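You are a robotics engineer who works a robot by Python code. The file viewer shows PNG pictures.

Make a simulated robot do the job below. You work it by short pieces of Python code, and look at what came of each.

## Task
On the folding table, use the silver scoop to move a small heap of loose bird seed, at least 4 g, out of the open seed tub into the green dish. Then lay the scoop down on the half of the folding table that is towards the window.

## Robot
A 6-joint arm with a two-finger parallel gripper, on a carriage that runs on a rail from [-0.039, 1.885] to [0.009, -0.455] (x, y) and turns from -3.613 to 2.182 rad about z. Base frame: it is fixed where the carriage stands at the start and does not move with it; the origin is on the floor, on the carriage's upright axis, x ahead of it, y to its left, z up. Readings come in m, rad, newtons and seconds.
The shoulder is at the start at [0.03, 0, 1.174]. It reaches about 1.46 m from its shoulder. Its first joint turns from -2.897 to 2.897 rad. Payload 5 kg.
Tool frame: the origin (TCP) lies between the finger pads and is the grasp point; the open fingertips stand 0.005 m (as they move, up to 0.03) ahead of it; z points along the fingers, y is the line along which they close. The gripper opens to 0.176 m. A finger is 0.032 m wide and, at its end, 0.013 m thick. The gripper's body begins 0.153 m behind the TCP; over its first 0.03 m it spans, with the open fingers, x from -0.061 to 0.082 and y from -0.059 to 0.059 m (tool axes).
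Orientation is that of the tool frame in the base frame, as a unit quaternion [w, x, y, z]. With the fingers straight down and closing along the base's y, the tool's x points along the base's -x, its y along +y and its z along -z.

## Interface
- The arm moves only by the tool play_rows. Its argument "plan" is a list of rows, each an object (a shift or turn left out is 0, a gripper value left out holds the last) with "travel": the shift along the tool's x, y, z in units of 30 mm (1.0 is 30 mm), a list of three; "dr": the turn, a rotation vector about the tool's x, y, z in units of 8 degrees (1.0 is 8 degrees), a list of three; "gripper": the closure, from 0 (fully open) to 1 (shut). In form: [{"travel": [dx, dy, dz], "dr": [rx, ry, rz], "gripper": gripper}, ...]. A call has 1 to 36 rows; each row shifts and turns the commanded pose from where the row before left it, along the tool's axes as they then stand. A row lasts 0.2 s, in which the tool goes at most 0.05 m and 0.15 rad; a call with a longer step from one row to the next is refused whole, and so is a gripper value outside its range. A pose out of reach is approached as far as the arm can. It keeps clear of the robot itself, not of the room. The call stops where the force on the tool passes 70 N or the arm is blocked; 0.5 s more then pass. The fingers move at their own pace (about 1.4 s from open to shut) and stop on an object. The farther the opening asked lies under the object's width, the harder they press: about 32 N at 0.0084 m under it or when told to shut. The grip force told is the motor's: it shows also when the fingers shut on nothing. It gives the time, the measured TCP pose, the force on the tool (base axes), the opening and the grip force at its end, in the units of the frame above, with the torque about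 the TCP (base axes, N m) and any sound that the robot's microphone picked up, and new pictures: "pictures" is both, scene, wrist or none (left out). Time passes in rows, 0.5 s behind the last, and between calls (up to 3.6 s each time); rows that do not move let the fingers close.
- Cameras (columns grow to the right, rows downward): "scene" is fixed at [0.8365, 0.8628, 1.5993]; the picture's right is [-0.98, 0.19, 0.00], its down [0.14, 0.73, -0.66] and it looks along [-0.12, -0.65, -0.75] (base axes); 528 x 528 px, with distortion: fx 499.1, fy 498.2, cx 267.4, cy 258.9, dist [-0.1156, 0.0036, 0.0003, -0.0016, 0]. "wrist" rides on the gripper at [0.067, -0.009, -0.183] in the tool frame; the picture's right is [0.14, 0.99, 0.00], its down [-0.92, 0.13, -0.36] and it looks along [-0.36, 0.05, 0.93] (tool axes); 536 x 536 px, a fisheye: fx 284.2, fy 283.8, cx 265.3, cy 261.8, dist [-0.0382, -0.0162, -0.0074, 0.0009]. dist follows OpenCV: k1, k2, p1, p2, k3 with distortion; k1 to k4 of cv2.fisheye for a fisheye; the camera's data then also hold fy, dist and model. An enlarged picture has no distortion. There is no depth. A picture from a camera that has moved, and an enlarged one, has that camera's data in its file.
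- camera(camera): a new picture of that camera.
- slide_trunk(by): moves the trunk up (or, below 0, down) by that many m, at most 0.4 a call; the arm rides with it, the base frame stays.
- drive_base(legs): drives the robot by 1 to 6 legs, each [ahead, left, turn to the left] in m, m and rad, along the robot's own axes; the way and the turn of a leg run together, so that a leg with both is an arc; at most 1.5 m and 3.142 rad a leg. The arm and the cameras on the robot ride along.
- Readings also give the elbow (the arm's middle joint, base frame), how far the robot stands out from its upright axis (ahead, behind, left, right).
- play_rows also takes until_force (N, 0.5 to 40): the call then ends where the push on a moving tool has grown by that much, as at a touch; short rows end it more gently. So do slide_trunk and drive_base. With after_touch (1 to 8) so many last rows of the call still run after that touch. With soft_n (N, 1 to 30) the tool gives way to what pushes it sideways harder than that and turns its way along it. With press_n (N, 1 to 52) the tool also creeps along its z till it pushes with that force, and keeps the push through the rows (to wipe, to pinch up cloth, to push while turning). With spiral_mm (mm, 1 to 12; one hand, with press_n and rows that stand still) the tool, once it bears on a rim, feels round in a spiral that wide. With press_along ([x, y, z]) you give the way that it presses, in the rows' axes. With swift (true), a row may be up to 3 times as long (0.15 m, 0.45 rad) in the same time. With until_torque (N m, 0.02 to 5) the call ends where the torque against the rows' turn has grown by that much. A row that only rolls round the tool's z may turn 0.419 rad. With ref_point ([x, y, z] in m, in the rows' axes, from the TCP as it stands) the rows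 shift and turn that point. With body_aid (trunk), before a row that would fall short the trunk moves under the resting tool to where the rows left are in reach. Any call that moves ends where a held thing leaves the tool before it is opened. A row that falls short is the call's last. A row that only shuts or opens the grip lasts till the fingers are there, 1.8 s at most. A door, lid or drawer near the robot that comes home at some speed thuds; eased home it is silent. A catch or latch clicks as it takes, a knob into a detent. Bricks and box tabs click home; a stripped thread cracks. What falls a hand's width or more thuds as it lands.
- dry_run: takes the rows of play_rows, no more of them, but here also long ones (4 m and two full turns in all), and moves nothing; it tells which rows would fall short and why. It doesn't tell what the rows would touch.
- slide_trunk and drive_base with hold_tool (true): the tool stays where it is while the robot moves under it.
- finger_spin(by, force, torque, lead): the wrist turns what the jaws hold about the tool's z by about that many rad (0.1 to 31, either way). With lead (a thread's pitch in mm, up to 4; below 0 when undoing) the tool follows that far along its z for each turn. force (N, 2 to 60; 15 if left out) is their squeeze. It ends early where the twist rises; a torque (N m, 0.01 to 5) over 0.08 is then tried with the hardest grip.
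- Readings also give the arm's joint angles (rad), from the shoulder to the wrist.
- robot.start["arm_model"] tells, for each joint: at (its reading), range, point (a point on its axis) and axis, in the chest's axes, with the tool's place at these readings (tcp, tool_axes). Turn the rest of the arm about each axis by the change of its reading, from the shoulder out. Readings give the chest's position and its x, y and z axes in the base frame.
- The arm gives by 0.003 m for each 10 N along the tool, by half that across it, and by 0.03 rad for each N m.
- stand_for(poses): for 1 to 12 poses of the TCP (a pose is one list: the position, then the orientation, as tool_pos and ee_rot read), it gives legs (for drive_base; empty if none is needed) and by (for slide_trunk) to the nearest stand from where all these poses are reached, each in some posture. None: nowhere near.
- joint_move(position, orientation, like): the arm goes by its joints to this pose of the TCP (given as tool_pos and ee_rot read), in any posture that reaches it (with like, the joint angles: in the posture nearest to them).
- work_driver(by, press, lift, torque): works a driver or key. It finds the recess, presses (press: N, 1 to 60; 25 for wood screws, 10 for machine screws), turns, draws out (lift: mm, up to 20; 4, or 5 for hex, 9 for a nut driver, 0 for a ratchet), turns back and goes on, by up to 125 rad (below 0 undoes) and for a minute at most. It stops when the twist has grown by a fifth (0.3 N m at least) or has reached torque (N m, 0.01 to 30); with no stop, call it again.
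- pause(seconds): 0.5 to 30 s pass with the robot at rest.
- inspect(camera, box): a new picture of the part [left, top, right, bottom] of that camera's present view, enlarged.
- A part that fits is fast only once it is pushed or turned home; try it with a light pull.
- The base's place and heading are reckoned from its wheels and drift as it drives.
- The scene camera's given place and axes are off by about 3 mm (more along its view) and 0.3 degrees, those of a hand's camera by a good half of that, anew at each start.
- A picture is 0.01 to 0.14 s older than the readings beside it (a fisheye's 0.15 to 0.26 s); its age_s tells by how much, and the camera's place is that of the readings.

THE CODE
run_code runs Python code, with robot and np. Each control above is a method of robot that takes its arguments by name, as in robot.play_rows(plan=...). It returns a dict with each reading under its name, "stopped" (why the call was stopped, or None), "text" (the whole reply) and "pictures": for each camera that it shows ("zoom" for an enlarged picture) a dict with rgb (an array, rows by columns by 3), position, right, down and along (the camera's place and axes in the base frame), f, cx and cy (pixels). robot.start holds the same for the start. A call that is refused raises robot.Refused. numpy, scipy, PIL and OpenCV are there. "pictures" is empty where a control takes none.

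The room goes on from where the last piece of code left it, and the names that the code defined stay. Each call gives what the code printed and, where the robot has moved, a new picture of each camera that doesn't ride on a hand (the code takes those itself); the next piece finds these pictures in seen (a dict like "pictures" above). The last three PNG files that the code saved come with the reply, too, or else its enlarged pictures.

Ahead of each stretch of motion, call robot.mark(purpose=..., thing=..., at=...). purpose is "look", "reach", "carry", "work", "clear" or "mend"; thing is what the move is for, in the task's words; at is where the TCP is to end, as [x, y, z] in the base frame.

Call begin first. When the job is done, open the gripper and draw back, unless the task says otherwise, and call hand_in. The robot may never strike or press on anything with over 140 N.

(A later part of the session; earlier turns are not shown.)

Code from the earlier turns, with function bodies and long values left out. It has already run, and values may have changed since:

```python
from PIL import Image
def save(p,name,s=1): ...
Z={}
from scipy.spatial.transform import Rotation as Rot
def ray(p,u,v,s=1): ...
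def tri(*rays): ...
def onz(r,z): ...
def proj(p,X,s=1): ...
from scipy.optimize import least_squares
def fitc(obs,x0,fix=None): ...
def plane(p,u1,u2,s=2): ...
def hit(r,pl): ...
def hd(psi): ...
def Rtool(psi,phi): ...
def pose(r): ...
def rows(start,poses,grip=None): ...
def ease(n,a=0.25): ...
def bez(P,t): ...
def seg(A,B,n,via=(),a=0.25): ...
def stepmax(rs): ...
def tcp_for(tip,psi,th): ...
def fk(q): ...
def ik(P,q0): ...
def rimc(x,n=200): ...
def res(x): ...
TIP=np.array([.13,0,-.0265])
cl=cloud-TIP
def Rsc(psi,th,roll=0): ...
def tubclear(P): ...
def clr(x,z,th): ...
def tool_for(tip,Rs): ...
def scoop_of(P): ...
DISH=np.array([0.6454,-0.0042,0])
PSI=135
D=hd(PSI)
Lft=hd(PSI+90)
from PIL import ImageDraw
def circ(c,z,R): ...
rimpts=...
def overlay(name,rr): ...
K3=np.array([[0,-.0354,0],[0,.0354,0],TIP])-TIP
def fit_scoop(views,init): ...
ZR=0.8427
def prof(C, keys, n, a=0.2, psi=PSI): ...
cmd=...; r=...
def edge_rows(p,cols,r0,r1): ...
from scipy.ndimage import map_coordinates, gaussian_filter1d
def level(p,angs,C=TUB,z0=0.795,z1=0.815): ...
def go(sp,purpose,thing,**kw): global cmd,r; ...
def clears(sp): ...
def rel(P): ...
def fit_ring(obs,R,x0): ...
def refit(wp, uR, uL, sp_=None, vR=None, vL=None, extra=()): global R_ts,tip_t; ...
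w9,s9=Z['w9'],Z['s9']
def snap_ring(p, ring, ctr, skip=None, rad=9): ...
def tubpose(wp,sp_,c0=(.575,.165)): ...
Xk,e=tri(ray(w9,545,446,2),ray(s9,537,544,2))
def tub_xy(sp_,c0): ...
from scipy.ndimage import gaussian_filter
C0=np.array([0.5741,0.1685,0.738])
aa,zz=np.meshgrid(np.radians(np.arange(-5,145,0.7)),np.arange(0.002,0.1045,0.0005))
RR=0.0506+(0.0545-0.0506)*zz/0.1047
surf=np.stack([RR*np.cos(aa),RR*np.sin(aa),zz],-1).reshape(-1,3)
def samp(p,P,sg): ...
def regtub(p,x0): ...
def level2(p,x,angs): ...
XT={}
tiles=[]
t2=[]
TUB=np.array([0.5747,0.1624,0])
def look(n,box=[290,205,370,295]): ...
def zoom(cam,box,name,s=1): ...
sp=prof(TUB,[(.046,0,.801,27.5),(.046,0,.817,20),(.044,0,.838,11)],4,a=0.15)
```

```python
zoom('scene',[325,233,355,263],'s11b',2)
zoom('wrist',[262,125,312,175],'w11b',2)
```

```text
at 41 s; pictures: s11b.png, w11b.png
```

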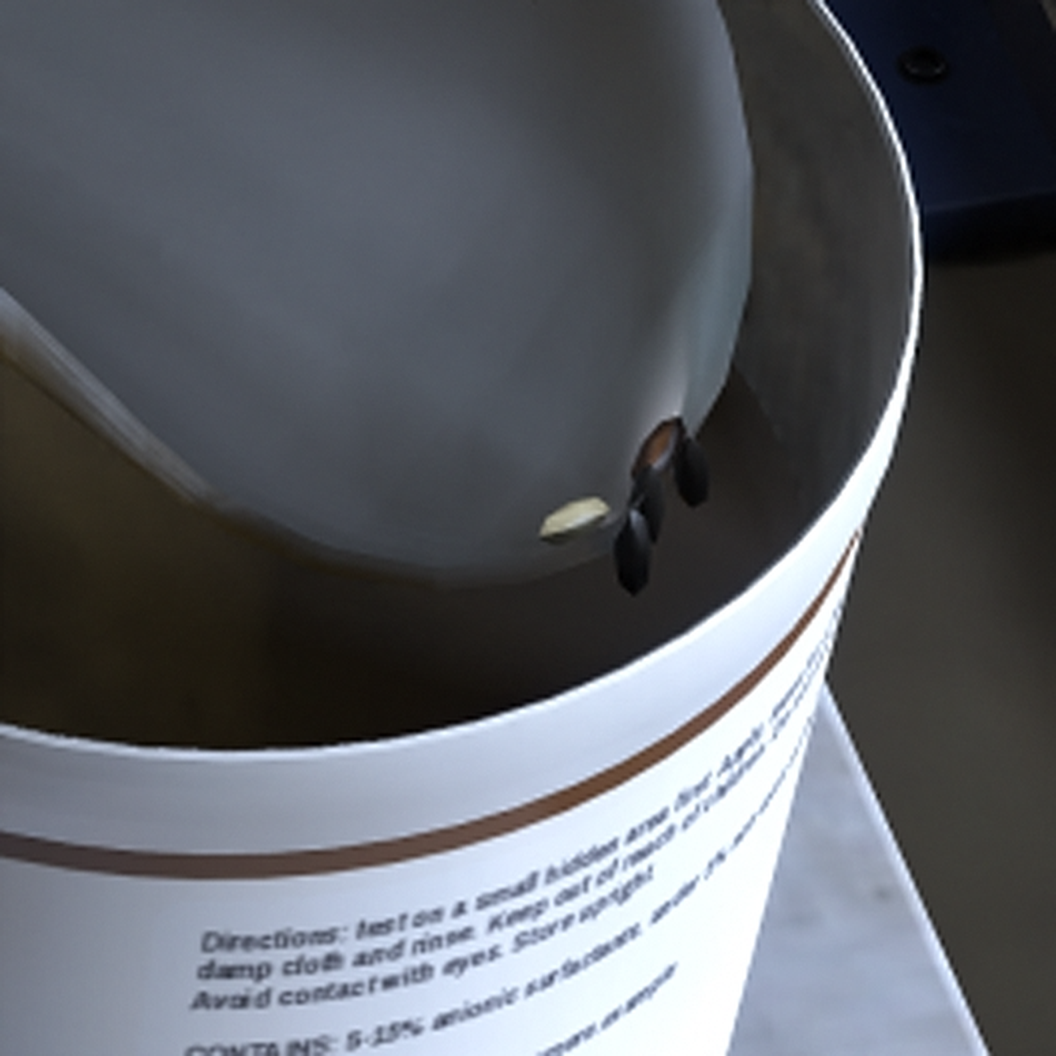

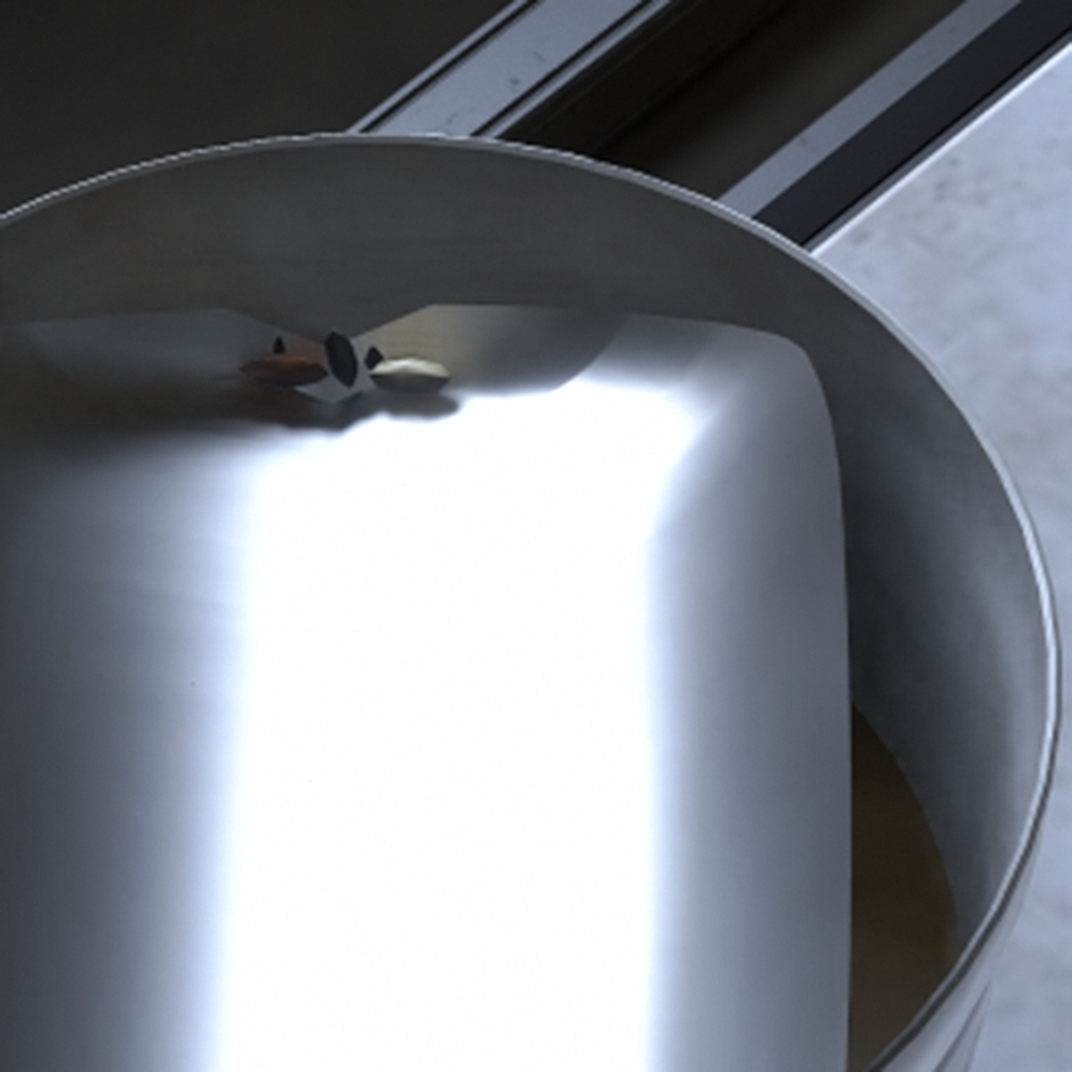

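```python
wb_,sb_=Z['w11b'],Z['s11b'];t,Rs=scoop_of(cmd)
for n,u,v in [('pale a',(369,372),(608,508)),('pale b',(450,377),(540,534)),('brown a',(240,370),(676,422)),('brown b',(328,370),(642,468)),('mid top',(335,330),(650,470)),('mid bot',(352,386),(655,541)),('L top',(279,337),(681,425)),('R top',(373,345),(634,505))]:
    X,e=tri(ray(wb_,*u,2),ray(sb_,*v,2));print(n,Rs.inv().apply(X-t)*1000,e)
zoom('scene',[336,241,350,255],'s11c',2)
im=np.asarray(Z['s11c']['rgb']).astype(float);Image.fromarray((255*(im/255)**0.6).astype(np.uint8)).resize((1056,1056),Image.LANCZOS).save('s11c.png')
zoom('wrist',[268,133,290,155],'w11c',2)
zoom('scene',[0,285,50,335],'sdust',2)
```

```text
pale a [-4.008  -2.0654 -3.0633] [0.0005, 0.0005]
pale b [-6.5515 -8.7149 -1.8522] [0.0004, 0.0004]
brown a [-3.9746  8.3794 -2.8551] [0.0006, 0.0006]
brown b [-3.927   1.6813 -2.4407] [0.0001, 0.0001]
mid top [-2.881   0.649  -0.0851] [0.0005, 0.0005]
mid bot [-0.3894 -0.0778 -6.3647] [0.0, 0.0]
L top [-3.2433  5.4498 -0.1036] [0.0001, 0.0001]
R top [-2.4811 -2.165  -1.4804] [0.0002, 0.0002]
at 41 s; pictures: s11c.png, w11c.png, sdust.png
```

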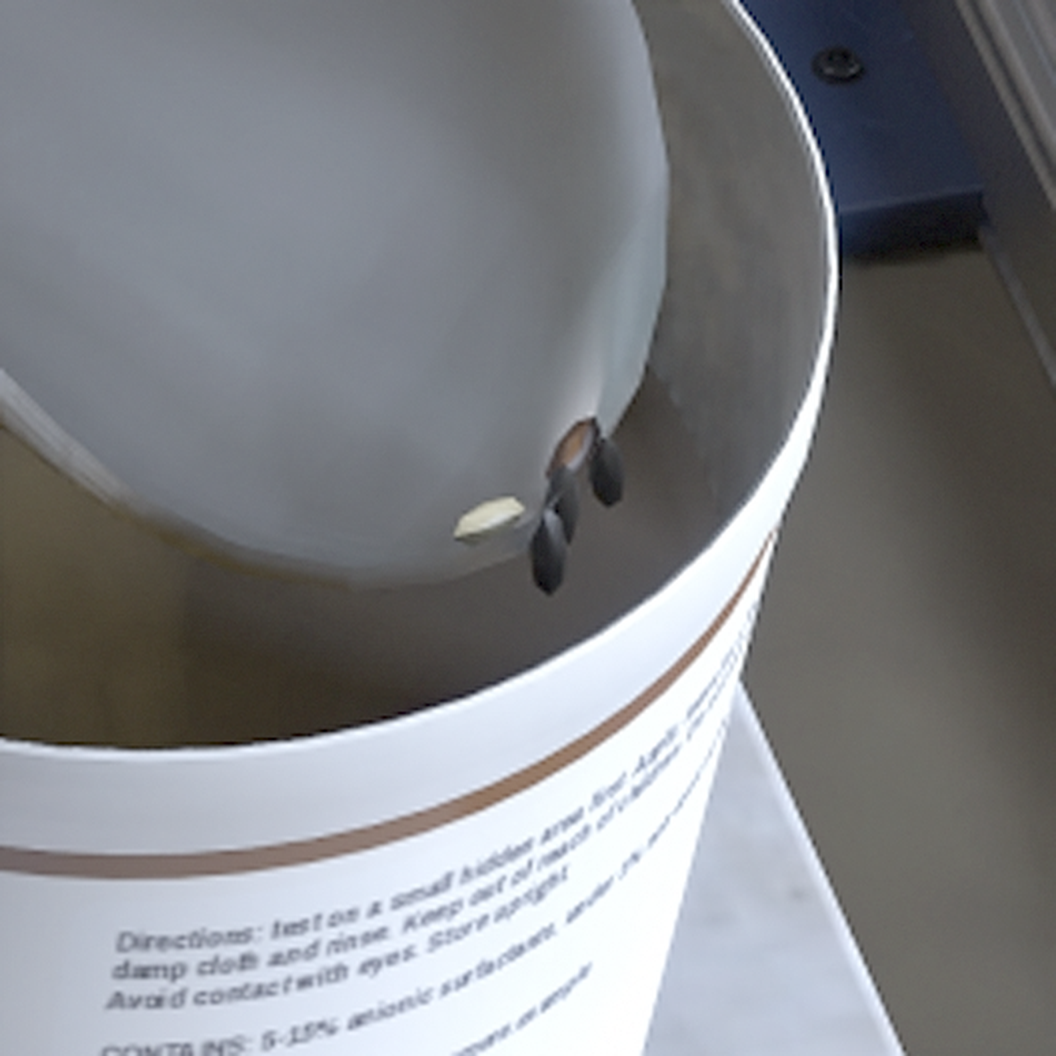

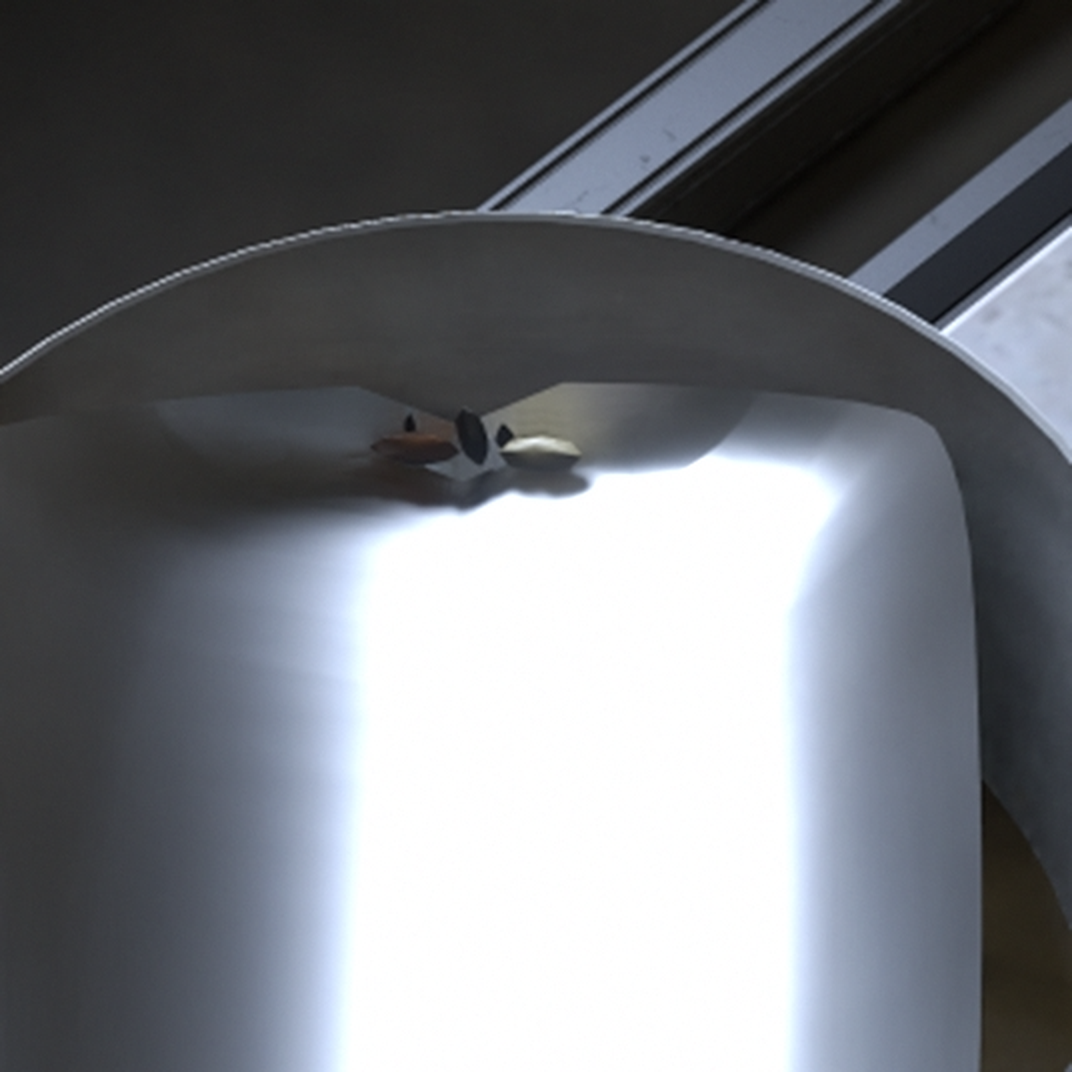

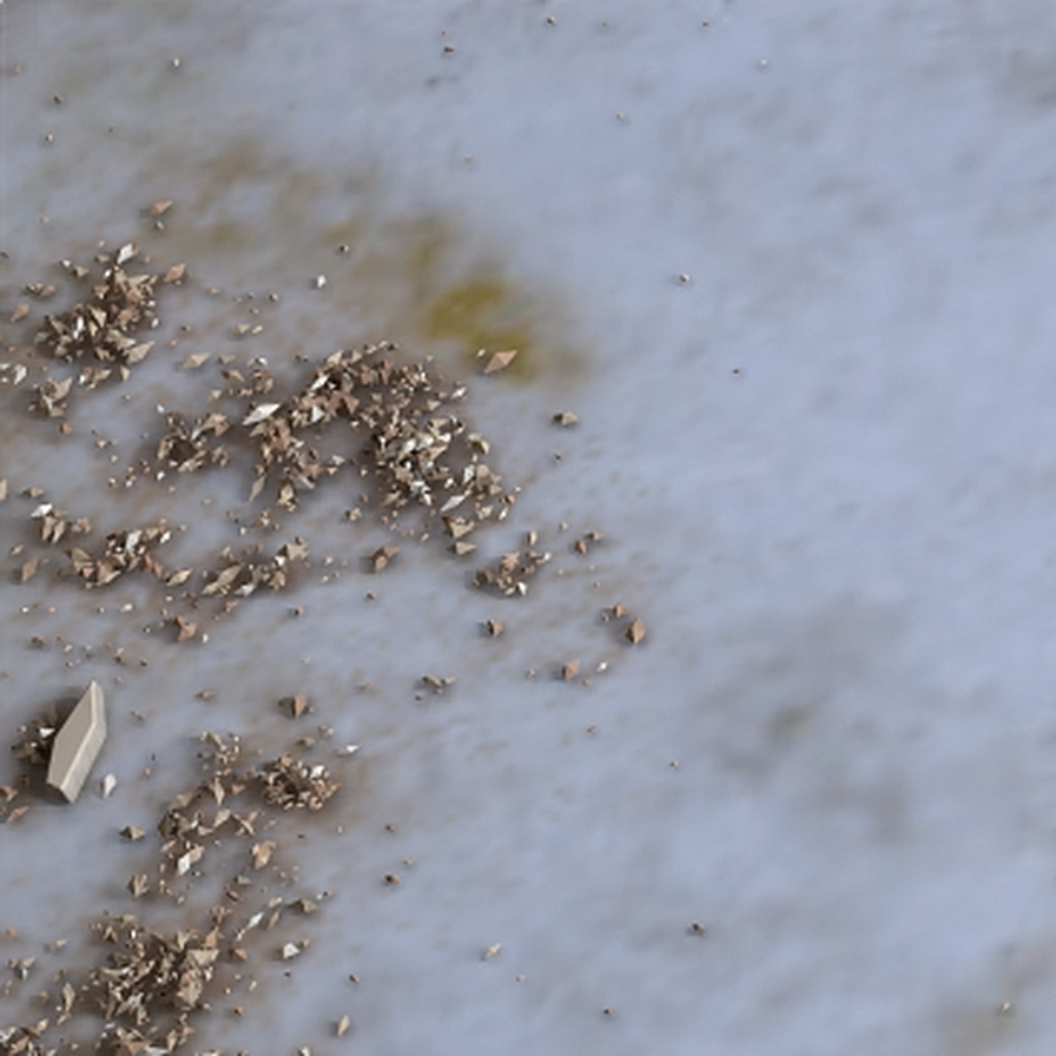

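```python
def farx(z,th,m):
    P0=Rsc(0,th).apply(cl[cl[:,0]>-0.05]);xs=np.arange(0.06,0,-0.0002)
    for x in xs:
        if tubclear(P0+[x,0,z])>=m: return x
def nearc(x,z,th): t=np.radians(th);return (0.0535+x)*np.sin(t)-(ZR-z)*np.cos(t)-0.0065
def env(th,mf=0.001,mn=0.0045):
    z=0.78
    for _ in range(4):
        x=farx(z,th,mf);t=np.radians(th);z=max(ZR-((0.0535+x)*np.sin(t)-0.0065-mn)/np.cos(t),0.7445)
    return x,z
for th in (54,52,50,48,44,40,36,32,28,24,20,12): print(th,np.array(env(th)))
q=r['joint angles']
for th in (30,50,60,65,70,76,82):
    t=np.radians(th);x=(0.0065+0.006+(ZR-0.741)*np.cos(t))/np.sin(t)-0.0535
    q,e=ik(tool_for(TUB+min(x,.03)*D+[0,0,.745],Rsc(PSI,th)),q);print(th,round(x,4),round(clr(x,.75,th),4),q)
```

```text
54 [0.0364 0.7445]
52 [0.0372 0.7445]
50 [0.0386 0.7501]
48 [0.0398 0.7555]
44 [0.042  0.7658]
40 [0.0436 0.7756]
36 [0.045  0.7847]
32 [0.0466 0.7931]
28 [0.048  0.8012]
24 [0.0492 0.809 ]
20 [0.05   0.8167]
12 [0.0512 0.8317]
30 0.1476 -0.0992 [-0.0096  0.8178  0.      1.8803  0.2949  0.8161  0.6826]
50 0.0482 -0.0063 [-0.1946  0.6379  0.      2.1165 -0.0215  0.4905  1.1465]
60 0.0197 0.0072 [-0.304   0.5882  0.      2.2024 -0.3993  0.4032  1.6163]
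65 0.0077 0.0075 [-0.3542  0.5767  0.      2.2343 -0.6341  0.3968  1.8939]
70 -0.0032 0.0077 [-0.4084  0.5728  0.      2.2645 -0.863   0.416   2.1716]
76 -0.0153 0.0078 [-0.4771  0.5791  0.      2.2973 -1.0903  0.4694  2.465 ]
82 -0.0266 0.0071 [-0.5481  0.5981  0.      2.325  -1.2504  0.5466  2.6991]
at 41 s; pictures: none, as the robot has not moved
```

```python
sp=prof(TUB,[(.044,0,.838,11),(.030,0,.828,30),(.010,0,.812,52),(-.006,0,.790,70),(-.010,0,.765,74)],13,a=0.18);clears(sp)
go(sp,'mend','bird seed in the tub')
sp=prof(TUB,[(-.010,0,.765,74),(-.009,0,.737,74)],12,a=0.05);clears(sp)
go(sp,'work','bird seed in the tub',until_force=2.0);print(r['text'])
print(rel(scoop_of(pose(r))[0]))
look('12',[280,195,370,295])
```

```text
[9.1, 11.3, 13.5, 15.5, 17.3, 17.8, 17.7, 17.1, 16.4, 16.0, 15.5, 14.7, 13.9]
(np.float64(0.018289701675503076), np.float64(0.12762235604331515)) every row is in reach
t 43.9 stopped None F [-0.3, 1.0, -1.1] T [0.03, -0.05, 0.01] tip err [0.     0.0012 0.0001] []
[13.5, 12.9, 12.3, 11.7, 11.1, 8.7, 6.3, 3.8, 1.4, -1.1, -3.6, -5.3]
(np.float64(0.002457706267740869), np.float64(3.345093866678458e-16)) every row is in reach
t 46.4 stopped stopped in row 10: the force on the tool changed by as much as was asked; the commanded pose now lies on the row's line, as far along as the tool got F [-0.2, -0.1, 0.0] T [0.01, 0.05, -0.03] tip err [0.0025 0.0006 0.0089] []
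time_s: 46.4
tool_pos: [0.5996, 0.1424, 0.9456]
ee_rot: [0.162, 0.449, 0.873, -0.098]
wrist_force: [-0.2, -0.1, 0.0]
torque: [0.01, 0.05, -0.03]
opening: 0.0214
finger_force: 31.9
joint angles: [-0.457, 0.572, 0.0, 2.29, -1.03, 0.447, 2.382]
elbow: [0.3795, 0.1722, 1.6976]
joints allow a turn about the tool's z of: [0.524, -5.411]
trunk travel left (down, up): [-0.14, 0.21]
robot x, y, heading: [0.001, 0.0029, 0.002]
stands out: [0.639, 0.247, 2.118, 0.687]
chest position: [0.0007, 0.0009, 1.1718]
chest axes: [[1.0, 0.0, 0.0001], [0.0, 1.0, 0.0], [-0.0001, 0.0, 1.0]]
stopped in row 10: the force on the tool changed by as much as was asked; the commanded pose now lies on the row's line, as far along as the tool got
[-0.0103 -0.0022  0.7459]
tub [ 0.     -0.0055 -0.0003 -0.0004  0.0165] [805.6 805.4 805.6 805.6 806.5 805.6 805.5 805.5 805.6]
at 48 s; pictures: scene, s12.png, w12.png
```

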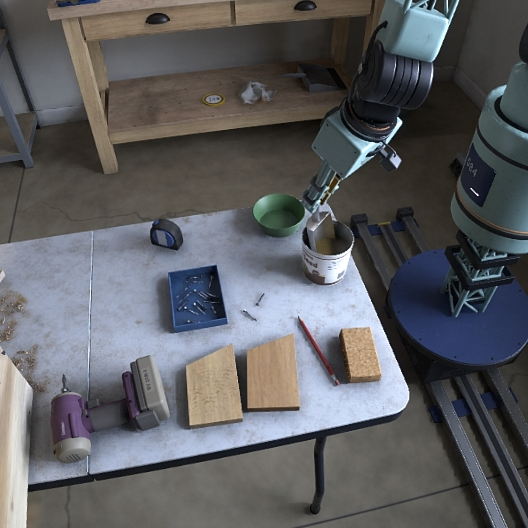

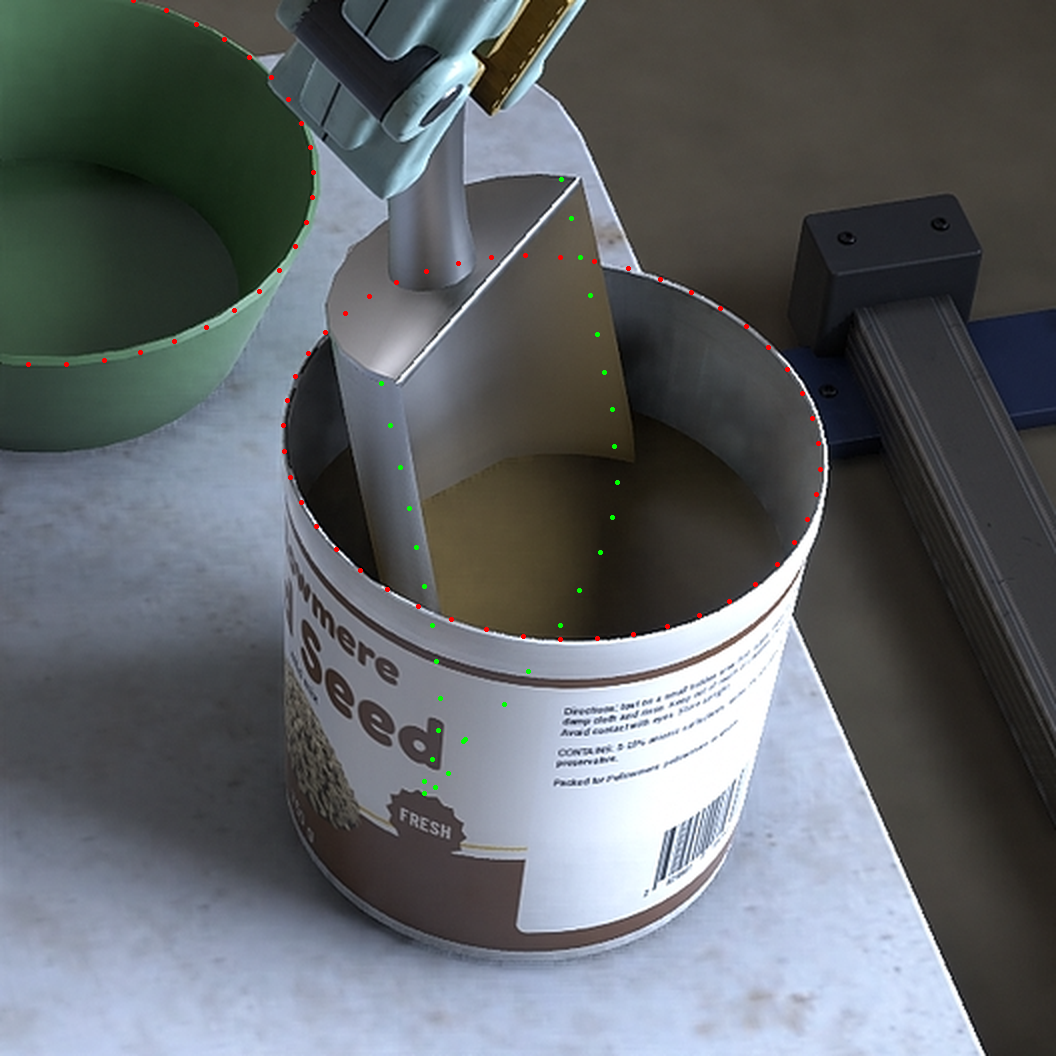

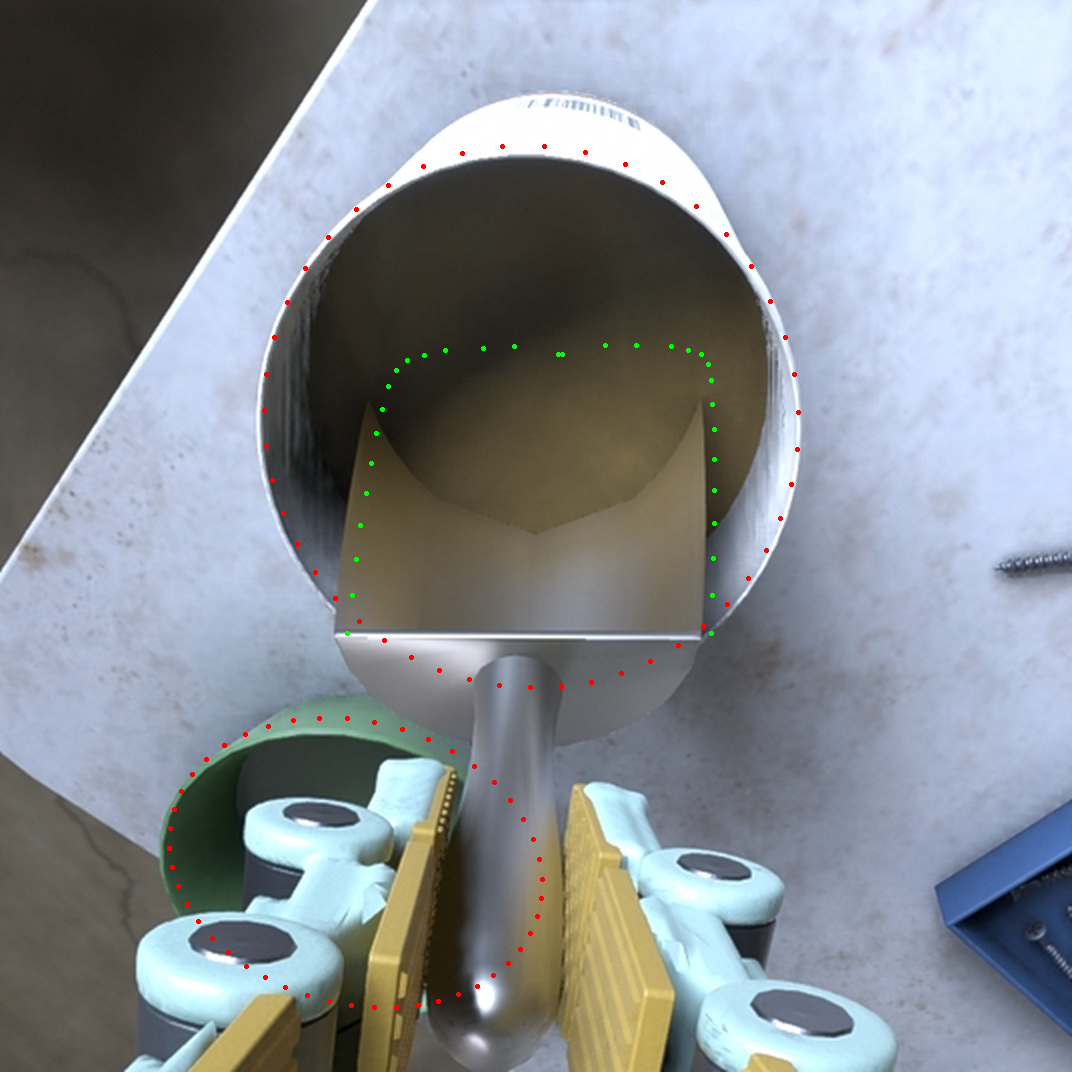

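```python
def wcam(p,P,rr):
    # wrist picture re-placed at tool pose P
    p0,R0=pose(rr);Q=P[1]*R0.inv();o=dict(p);o['position']=P[0]+Q.apply(np.array(p['position'])-p0)
    for k in ('right','down','along'):o[k]=Q.apply(np.array(p[k]))
    return o
for n,k,us in [('s10',(.046,.801,27.5),[(227,282),(411,78)]),('s11',(.044,.838,11),[(209,293),(380,115)]),('s12',(-.0093,.744,74),[(399,382),(580,178)])]:
    P=Rsc(PSI,k[2]).apply(K3[:2])+TUB+k[0]*D+[0,0,k[1]];print(n,(np.array(us)-proj(Z[n],P,2)).round(1).tolist())
    for u,l_,Pk in zip(us,(-.0354,.0354),P): print('   assuming centred:',(rel(hit(ray(Z[n],*u,2),(TUB+l_*Lft,Lft)))-rel(Pk))*1000)
Pc12=tool_for(TUB-.0093*D+[0,0,.744],Rsc(PSI,74));wc=wcam(Z['w12'],Pc12,r);t,Rs=scoop_of(Pc12)
for u,v,k in [((700,637),(399,382),0),((335,633),(580,178),1)]:
    X,e=tri(ray(wc,*u,2),ray(Z['s12'],*v,2));print(rel(X),e,rel(t+Rs.apply(K3[k])))
X=onz(ray(wc,535,534,2),.805);print('keel',rel(X),Rs.inv().apply(X-t))
X=onz(ray(Z['s12'],635,461,2),.805);print('left edge',rel(X),Rs.inv().apply(X-t),rel(onz(ray(wc,369,402,2),.805)),rel(onz(ray(wc,702,398,2),.805)))
x,e=fitc([(wc,[(257,420),(275,325),(330,240),(420,178),(540,155),(640,173),(720,225),(780,320),(801,425),(785,525),(740,600),(290,550)])],[.57,.16,.8427,.054],fix={2:.8427});print('tub by wrist',rel(x[:3]),x[3],e)
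```

```text
s10 [[-0.6, 0.2], [-1.1, -3.9]]
   assuming centred: [-0.1553  0.     -0.1232]
   assuming centred: [-0.3696 -0.      0.8802]
s11 [[-10.2, -6.7], [-9.1, -5.8]]
   assuming centred: [-2.6741  0.      0.5862]
   assuming centred: [-2.4654 -0.      0.5238]
s12 [[10.5, -5.8], [11.5, -4.5]]
   assuming centred: [2.1231 0.     2.8101]
   assuming centred: [ 2.3619 -0.      2.4784]
[-0.0192 -0.0332  0.877 ] [0.0007, 0.0007] [-0.0197 -0.0354  0.8763]
[-0.0187  0.0376  0.8769] [0.0005, 0.0005] [-0.0197  0.0354  0.8763]
keel [-0.0317  0.0035  0.805 ] [-0.0648  0.0035 -0.0048]
left edge [0.002  0.0388 0.805 ] [-0.0555  0.0388  0.0277] [-0.      0.0407  0.805 ] [-0.0003 -0.0348  0.805 ]
tub by wrist [-0.0003  0.0019  0.8427] 0.054722266071144846 0.0008769700416896078
at 48 s; pictures: none, as the robot has not moved
```

```python
def K(k): return (TUB+k[0]*D+k[1]*Lft+[0,0,k[2]],Rsc(PSI,k[3]))
cmd=tool_for(*K((-.008,.002,.745,74)))
ks=[(-.005,.002,.7462,72.3),(.002,.0015,.7465,68.5),(.010,.001,.7465,64.5),(.018,.0005,.7465,60.7),(.026,0,.7465,57),(.033,0,.7465,54),(.037,0,.7485,51),
    (.0415,0,.7685,43),(.0448,0,.788,34.7),(.048,0,.805,26.4),(.049,0,.822,18.1),(.048,0,.838,11),(.046,0,.849,6),(.045,0,.854,4)]
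sp=[K(k) for k in ks];clears(sp);print([round(nearc(k[0],k[2],k[3])*1000,1) for k in ks])
go(sp,'work','bird seed in the tub')
look('13',[270,185,370,295])
zoom('scene',[315,218,360,263],'s13b',2)
```

```text
[3.9, 4.1, 4.0, 3.7, 3.5, 3.3, 1.8, 1.8, 1.7, 1.5, 2.4, 4.6, 9.3, 11.7]
[np.float64(10.4), np.float64(9.9), np.float64(9.4), np.float64(8.8), np.float64(7.8), np.float64(6.9), np.float64(4.5), np.float64(4.0), np.float64(4.5), np.float64(4.9), np.float64(5.7), np.float64(8.3), np.float64(10.2), np.float64(11.6)]
(np.float64(0.01950426260429286), np.float64(0.1448623279155295)) every row is in reach
t 54.8 stopped None F [0.2, 0.3, -1.3] T [-0.09, -0.07, 0.02] tip err [0.003  0.0038 0.0006] []
tub [ 0.0017 -0.0066 -0.0004  0.0005 -0.0061] [805.1 804.9 802.1 800.1 800.7 805.5 805.6 805.6 805.6]
at 55 s; pictures: scene, s13.png, w13.png, s13b.png
```

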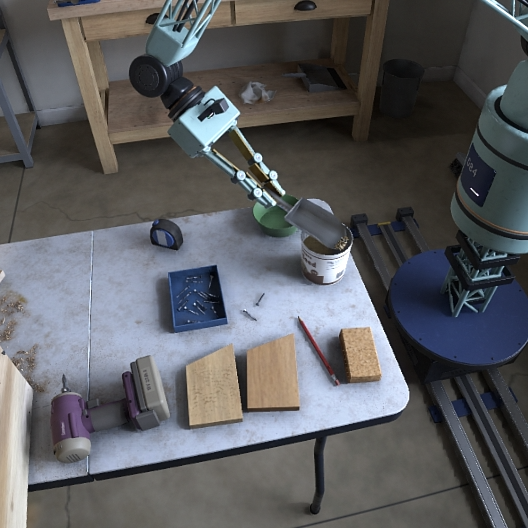

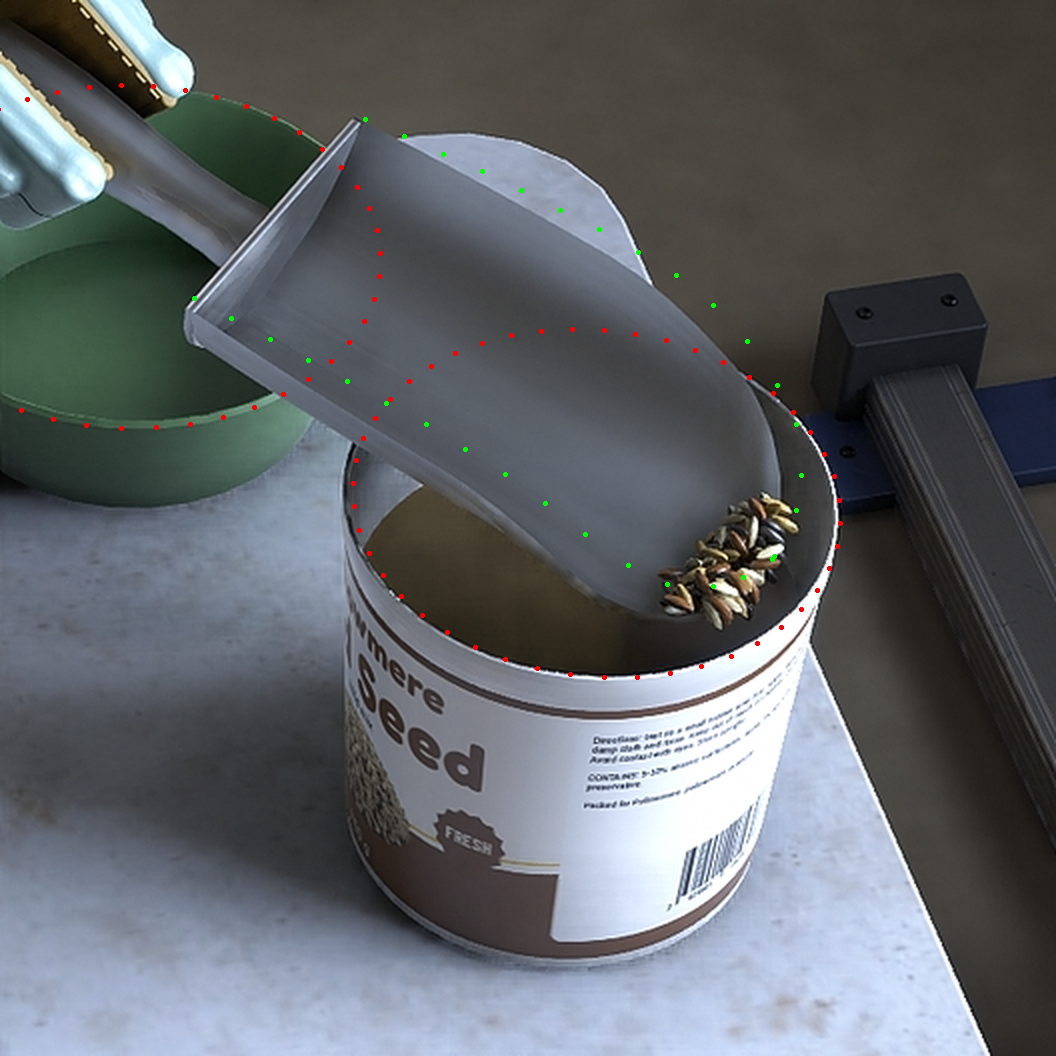

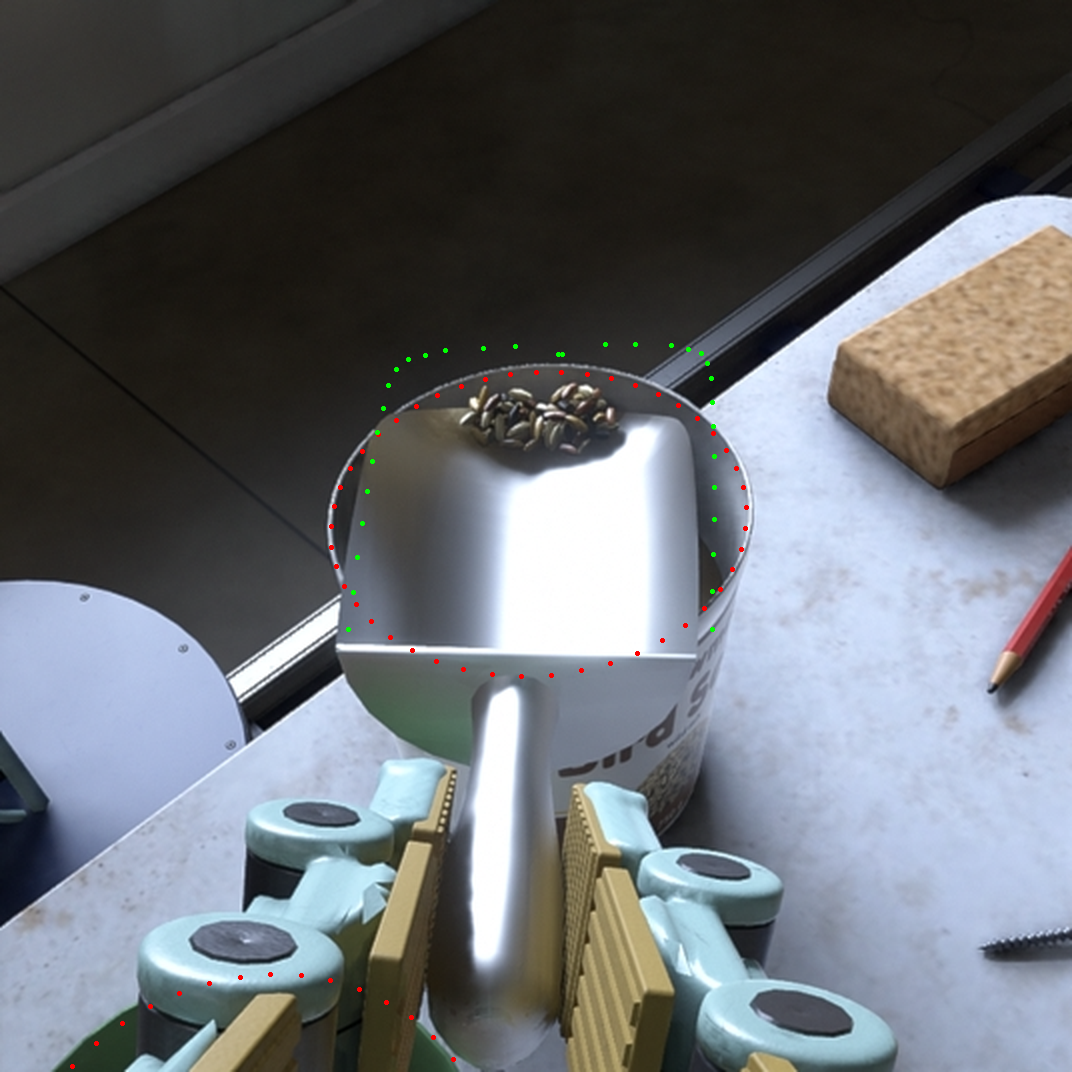

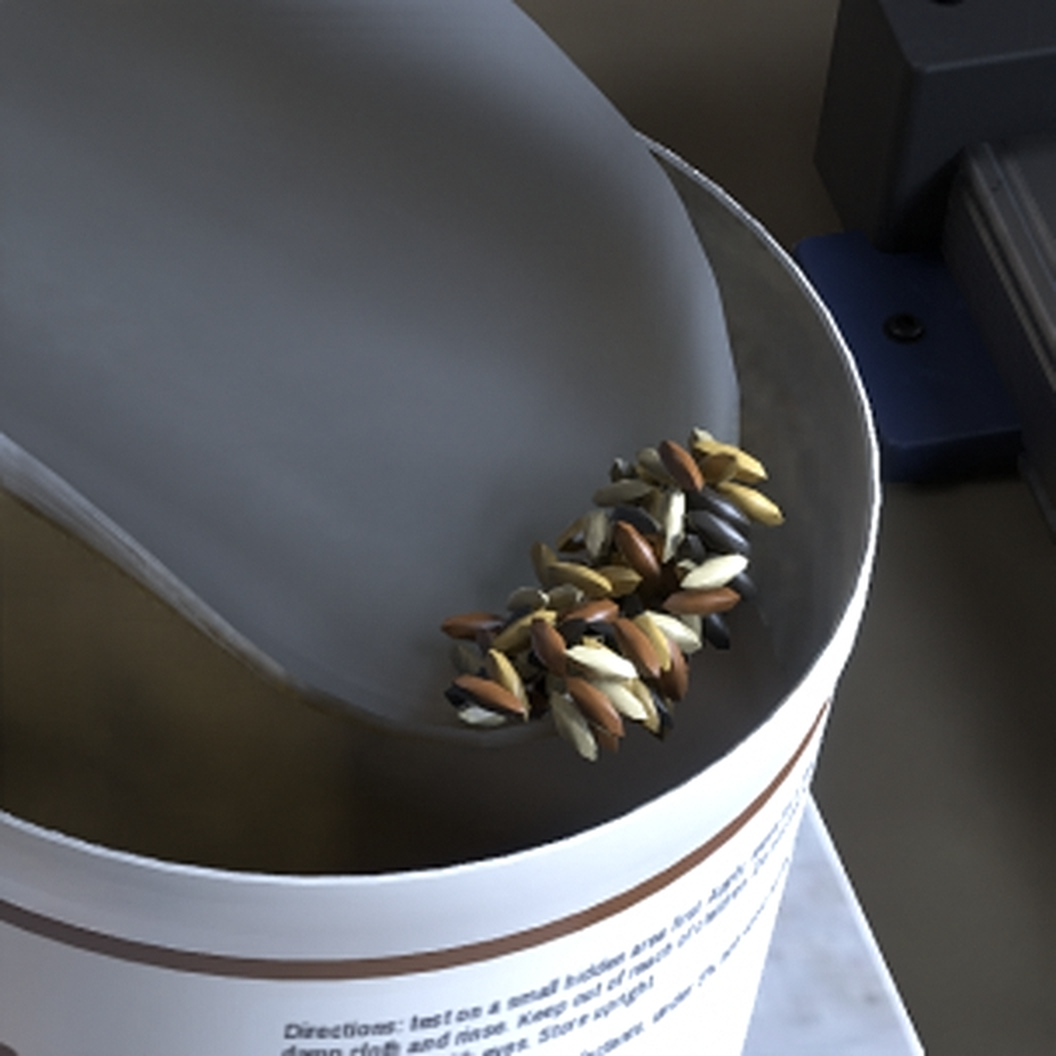

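```python
zoom('wrist',[250,140,310,200],'w13b',2)
wc=wcam(Z['w13'],cmd,r)
refit(wc,(696,657),(337,647),Z['s13'],(186,310),(358,119),[lambda t,R:(proj(Z['s13'],R.apply(np.array([[.108,.0343,-.0135]])-TIP)+t,2)[:,0]-776)*0.5])
print(cmd[0],pose(r)[0],(pose(r)[1].inv()*cmd[1]).as_rotvec())
def ov2(name):
    p=Z[name];save(p,name+'.png',2);im=Image.open(name+'.png');dr=ImageDraw.Draw(im);t,Rs=scoop_of(cmd)
    if name[0]=='w':p=wcam(p,cmd,r)
    for P,col in [(circ(TUB,ZR,.054),'red'),(circ(DISH,.7776,.0636),'red'),(Rs.apply(rimpts)+t,'lime')]:
        for u,v in proj(p,P,2): dr.ellipse([u-2,v-2,u+2,v+2],fill=col)
    im.save(name+'.png')
ov2('w13');ov2('s13')
```

```text
resid [ 6.2  4.3  6.6  2.4  4.3 -4.8 -1.1 12.4 -3.2  7.5 -5.7 -6.3]
tip [0.0395 0.0056 0.8388] [136.196    8.6613   3.5985]
[0.6823 0.0577 0.9018] [0.685  0.0617 0.9038] [ 0.002   0.0069 -0.0005]
at 55 s; pictures: w13b.png, w13.png, s13.png
```

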